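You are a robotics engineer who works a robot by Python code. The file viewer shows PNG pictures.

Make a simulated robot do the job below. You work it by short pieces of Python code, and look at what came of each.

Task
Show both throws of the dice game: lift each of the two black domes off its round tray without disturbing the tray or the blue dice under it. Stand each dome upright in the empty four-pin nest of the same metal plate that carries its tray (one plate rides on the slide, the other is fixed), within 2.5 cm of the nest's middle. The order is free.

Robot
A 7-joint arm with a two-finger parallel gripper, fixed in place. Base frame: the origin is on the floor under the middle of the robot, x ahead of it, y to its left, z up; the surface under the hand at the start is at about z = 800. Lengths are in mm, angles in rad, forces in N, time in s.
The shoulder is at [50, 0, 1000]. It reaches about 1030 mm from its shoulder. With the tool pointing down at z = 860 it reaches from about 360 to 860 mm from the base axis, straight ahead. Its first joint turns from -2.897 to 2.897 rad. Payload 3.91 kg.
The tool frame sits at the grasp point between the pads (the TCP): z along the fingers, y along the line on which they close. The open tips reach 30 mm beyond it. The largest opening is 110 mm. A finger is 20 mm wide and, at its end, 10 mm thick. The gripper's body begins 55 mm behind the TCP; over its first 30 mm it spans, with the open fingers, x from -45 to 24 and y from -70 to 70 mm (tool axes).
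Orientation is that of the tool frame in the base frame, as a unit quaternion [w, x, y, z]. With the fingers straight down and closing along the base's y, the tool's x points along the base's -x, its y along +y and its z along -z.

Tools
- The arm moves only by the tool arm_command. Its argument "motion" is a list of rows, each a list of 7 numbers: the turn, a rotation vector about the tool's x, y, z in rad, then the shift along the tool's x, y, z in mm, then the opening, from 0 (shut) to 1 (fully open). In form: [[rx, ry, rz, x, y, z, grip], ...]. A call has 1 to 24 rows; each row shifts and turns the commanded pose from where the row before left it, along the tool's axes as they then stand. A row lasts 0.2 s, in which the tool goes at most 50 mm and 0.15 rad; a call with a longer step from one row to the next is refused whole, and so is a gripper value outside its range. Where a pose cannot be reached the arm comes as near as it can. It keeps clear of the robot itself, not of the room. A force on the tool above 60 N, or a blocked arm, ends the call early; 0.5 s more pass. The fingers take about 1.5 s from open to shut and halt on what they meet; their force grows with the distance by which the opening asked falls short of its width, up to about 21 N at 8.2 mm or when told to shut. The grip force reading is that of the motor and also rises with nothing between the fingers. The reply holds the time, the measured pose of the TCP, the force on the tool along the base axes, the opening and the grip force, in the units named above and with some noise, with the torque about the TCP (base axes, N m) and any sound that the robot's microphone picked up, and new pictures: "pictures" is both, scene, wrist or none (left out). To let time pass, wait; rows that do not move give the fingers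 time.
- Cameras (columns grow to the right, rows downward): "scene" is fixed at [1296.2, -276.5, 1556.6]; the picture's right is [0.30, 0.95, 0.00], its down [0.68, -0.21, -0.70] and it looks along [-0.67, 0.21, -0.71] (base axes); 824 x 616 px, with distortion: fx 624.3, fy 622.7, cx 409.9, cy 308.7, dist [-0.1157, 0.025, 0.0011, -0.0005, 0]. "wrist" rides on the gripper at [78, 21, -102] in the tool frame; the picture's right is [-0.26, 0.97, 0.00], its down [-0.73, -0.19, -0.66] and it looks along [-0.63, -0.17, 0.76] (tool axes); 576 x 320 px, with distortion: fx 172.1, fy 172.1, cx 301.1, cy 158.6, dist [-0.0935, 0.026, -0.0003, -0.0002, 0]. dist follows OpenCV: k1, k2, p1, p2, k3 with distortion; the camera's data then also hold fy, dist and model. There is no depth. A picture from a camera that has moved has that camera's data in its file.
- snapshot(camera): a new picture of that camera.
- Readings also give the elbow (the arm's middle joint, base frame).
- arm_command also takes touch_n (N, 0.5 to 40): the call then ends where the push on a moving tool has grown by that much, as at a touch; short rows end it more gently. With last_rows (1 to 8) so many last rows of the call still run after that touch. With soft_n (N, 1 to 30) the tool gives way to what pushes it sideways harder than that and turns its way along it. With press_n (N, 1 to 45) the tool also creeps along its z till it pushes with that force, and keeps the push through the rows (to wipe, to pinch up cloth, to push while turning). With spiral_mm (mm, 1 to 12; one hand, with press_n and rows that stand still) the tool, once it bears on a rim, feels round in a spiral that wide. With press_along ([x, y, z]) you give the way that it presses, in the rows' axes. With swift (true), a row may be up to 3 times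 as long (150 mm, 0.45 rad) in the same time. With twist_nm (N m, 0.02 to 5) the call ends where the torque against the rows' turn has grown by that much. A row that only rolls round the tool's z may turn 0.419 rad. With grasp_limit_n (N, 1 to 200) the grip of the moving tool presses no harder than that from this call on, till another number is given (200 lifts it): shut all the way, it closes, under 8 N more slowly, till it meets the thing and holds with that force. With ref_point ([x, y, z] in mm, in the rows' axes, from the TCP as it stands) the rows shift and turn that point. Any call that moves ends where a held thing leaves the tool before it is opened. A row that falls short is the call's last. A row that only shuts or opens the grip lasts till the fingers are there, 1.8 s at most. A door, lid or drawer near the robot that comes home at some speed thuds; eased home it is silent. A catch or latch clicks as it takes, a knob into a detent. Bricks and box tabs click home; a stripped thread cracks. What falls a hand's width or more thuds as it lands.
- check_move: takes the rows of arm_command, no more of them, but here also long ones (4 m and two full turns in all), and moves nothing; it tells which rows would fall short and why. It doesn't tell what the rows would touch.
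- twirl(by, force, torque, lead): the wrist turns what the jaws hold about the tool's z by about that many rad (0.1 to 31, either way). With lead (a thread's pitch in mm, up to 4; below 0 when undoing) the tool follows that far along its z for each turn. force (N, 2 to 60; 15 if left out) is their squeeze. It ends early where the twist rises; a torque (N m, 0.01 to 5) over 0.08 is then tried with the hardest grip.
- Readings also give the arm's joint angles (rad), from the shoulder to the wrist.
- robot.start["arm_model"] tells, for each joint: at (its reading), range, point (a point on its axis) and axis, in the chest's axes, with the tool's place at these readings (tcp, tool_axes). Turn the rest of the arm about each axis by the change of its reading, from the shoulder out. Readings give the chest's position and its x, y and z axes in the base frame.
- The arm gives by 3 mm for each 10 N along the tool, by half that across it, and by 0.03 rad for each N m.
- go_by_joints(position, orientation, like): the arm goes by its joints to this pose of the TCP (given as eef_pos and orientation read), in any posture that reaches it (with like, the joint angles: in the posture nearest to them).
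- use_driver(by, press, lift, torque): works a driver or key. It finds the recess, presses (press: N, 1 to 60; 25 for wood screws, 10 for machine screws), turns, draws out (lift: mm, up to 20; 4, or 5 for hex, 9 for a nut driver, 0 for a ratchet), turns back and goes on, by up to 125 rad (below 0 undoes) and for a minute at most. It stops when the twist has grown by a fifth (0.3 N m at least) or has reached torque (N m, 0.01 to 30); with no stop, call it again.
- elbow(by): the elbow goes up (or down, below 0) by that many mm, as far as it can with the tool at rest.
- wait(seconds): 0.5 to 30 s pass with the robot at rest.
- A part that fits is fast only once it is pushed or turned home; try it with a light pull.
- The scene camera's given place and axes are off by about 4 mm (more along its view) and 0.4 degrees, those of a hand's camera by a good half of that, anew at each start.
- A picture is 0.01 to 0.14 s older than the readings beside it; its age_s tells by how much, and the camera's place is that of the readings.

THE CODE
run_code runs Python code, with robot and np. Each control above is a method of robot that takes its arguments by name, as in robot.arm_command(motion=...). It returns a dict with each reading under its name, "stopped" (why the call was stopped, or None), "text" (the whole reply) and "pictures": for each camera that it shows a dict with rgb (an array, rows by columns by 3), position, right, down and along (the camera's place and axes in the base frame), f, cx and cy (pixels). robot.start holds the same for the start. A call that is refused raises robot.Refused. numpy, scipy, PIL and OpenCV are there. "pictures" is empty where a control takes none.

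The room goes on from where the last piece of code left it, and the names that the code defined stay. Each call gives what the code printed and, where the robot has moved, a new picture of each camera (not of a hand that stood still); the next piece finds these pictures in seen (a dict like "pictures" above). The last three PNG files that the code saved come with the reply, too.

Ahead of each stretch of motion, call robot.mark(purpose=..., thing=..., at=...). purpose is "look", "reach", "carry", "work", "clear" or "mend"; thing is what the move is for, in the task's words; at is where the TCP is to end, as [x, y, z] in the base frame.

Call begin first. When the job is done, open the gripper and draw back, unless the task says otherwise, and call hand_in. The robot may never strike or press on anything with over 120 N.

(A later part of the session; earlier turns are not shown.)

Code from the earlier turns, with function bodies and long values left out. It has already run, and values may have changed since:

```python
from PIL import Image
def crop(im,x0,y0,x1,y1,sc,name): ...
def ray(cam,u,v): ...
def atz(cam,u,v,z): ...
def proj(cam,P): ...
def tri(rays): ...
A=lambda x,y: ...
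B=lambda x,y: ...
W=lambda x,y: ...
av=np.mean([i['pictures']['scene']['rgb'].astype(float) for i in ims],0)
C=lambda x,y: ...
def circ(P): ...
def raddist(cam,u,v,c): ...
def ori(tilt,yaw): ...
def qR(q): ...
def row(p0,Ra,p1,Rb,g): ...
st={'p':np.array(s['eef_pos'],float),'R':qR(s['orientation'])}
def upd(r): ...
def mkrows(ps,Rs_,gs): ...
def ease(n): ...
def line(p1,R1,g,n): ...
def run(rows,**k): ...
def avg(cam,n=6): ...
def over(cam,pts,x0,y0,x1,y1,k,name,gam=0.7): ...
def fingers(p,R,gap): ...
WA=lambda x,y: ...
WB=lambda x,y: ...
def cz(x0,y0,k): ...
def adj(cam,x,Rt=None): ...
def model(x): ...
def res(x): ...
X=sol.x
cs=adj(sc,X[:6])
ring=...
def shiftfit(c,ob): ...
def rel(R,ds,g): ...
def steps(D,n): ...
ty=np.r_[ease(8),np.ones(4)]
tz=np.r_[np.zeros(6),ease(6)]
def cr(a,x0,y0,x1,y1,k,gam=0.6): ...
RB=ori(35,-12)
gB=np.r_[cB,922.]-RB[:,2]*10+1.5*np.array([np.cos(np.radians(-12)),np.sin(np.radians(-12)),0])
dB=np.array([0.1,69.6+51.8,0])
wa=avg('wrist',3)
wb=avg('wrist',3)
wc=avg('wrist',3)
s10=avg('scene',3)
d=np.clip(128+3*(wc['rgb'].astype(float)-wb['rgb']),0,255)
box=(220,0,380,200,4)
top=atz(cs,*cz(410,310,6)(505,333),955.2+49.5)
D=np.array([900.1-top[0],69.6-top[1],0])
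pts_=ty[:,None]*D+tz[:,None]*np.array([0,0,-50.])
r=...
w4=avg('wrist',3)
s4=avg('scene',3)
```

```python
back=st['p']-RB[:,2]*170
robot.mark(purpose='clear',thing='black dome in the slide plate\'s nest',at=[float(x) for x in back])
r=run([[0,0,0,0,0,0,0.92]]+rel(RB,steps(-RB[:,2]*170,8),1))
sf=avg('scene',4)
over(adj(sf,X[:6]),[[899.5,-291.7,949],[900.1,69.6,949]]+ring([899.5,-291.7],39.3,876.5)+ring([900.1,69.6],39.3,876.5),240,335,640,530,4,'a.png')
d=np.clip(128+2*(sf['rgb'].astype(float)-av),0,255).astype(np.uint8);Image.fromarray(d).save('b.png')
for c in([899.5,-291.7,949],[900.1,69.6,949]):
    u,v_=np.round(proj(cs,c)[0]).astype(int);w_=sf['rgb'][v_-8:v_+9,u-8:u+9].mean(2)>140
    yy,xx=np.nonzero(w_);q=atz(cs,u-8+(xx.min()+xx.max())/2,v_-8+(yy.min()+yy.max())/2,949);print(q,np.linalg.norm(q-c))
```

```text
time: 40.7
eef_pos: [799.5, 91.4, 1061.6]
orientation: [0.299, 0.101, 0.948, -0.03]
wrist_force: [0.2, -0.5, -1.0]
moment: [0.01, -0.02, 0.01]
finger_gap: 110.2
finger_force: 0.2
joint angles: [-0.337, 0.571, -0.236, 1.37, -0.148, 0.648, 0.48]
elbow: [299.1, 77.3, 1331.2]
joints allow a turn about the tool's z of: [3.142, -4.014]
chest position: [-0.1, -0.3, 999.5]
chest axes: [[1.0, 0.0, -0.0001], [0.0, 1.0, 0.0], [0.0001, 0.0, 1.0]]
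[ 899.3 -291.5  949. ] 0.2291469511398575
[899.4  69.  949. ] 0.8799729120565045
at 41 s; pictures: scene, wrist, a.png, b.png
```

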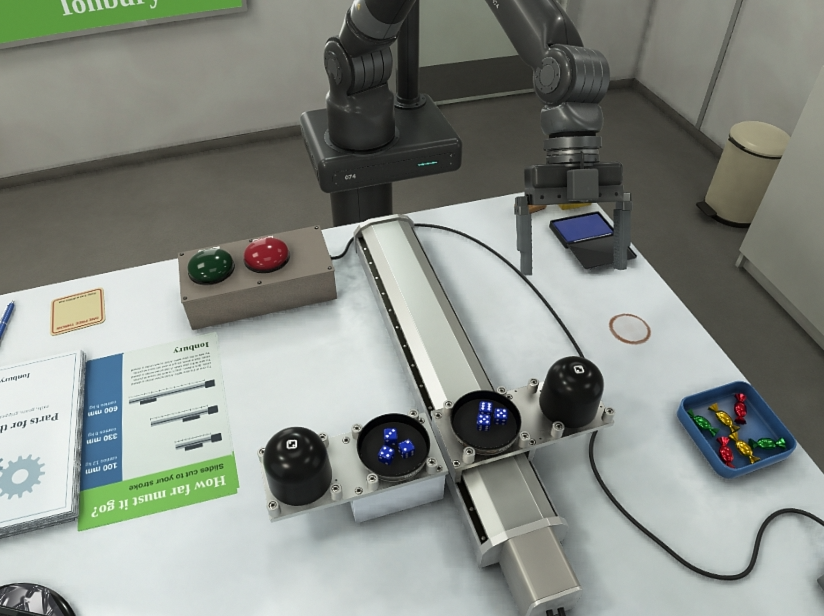

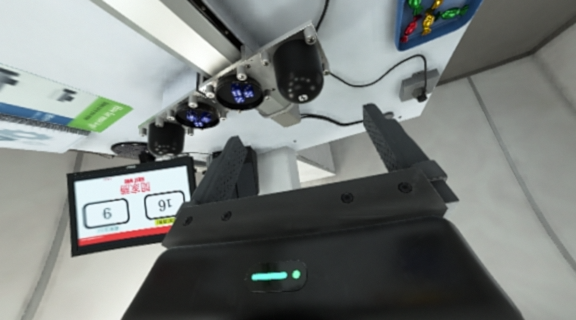

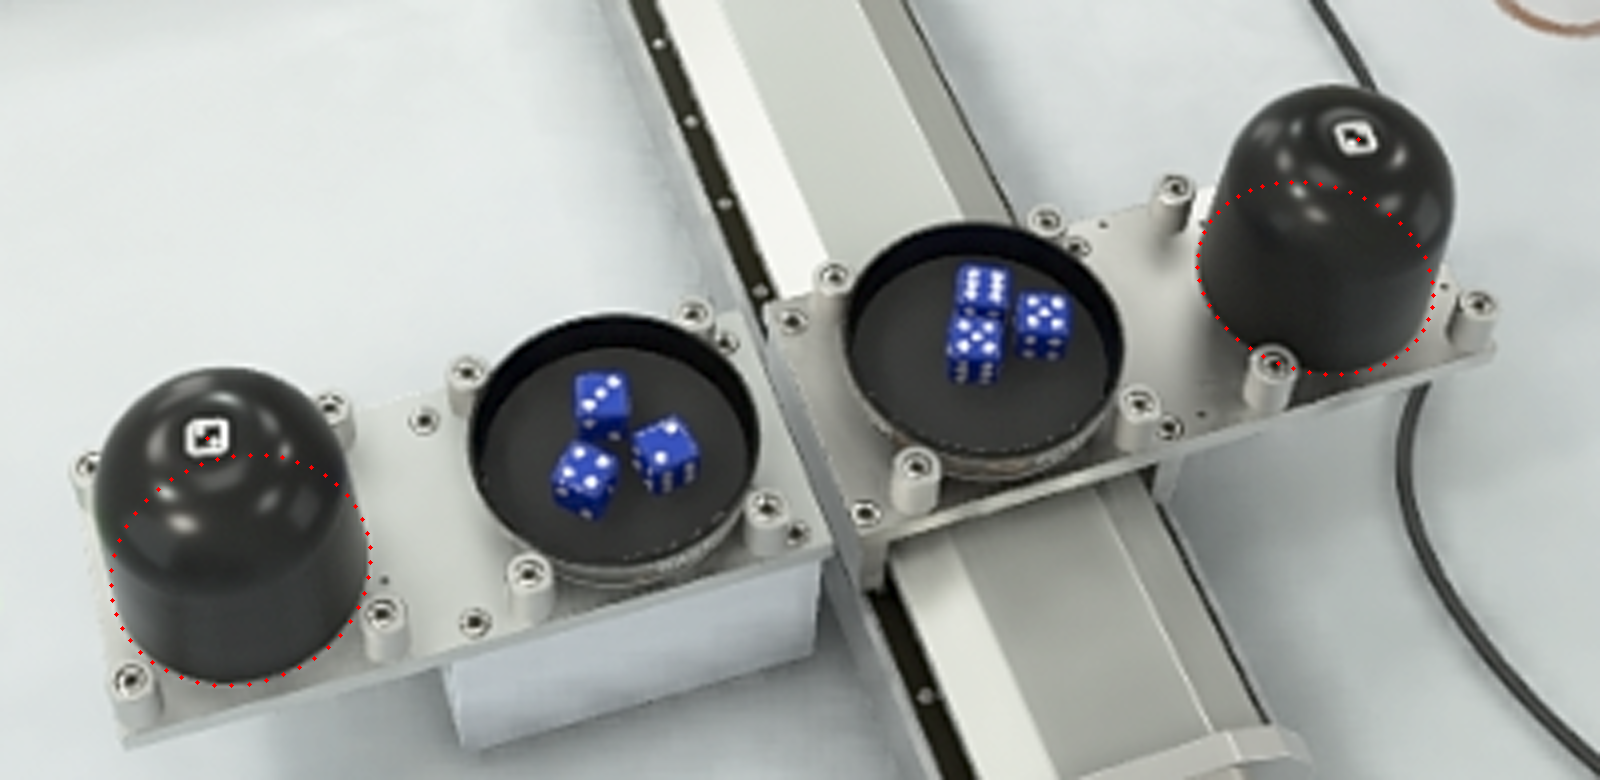

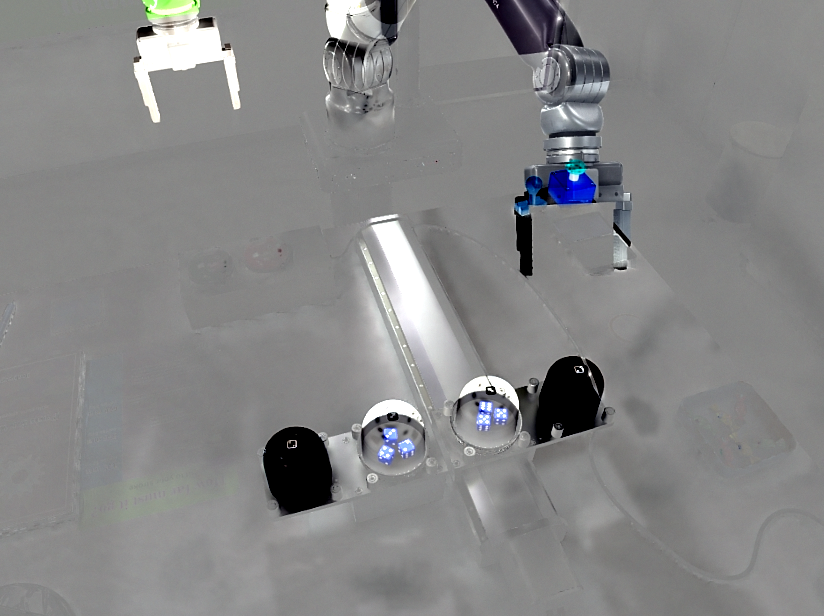

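Request:
hand_in()

```text
Handed in.
```

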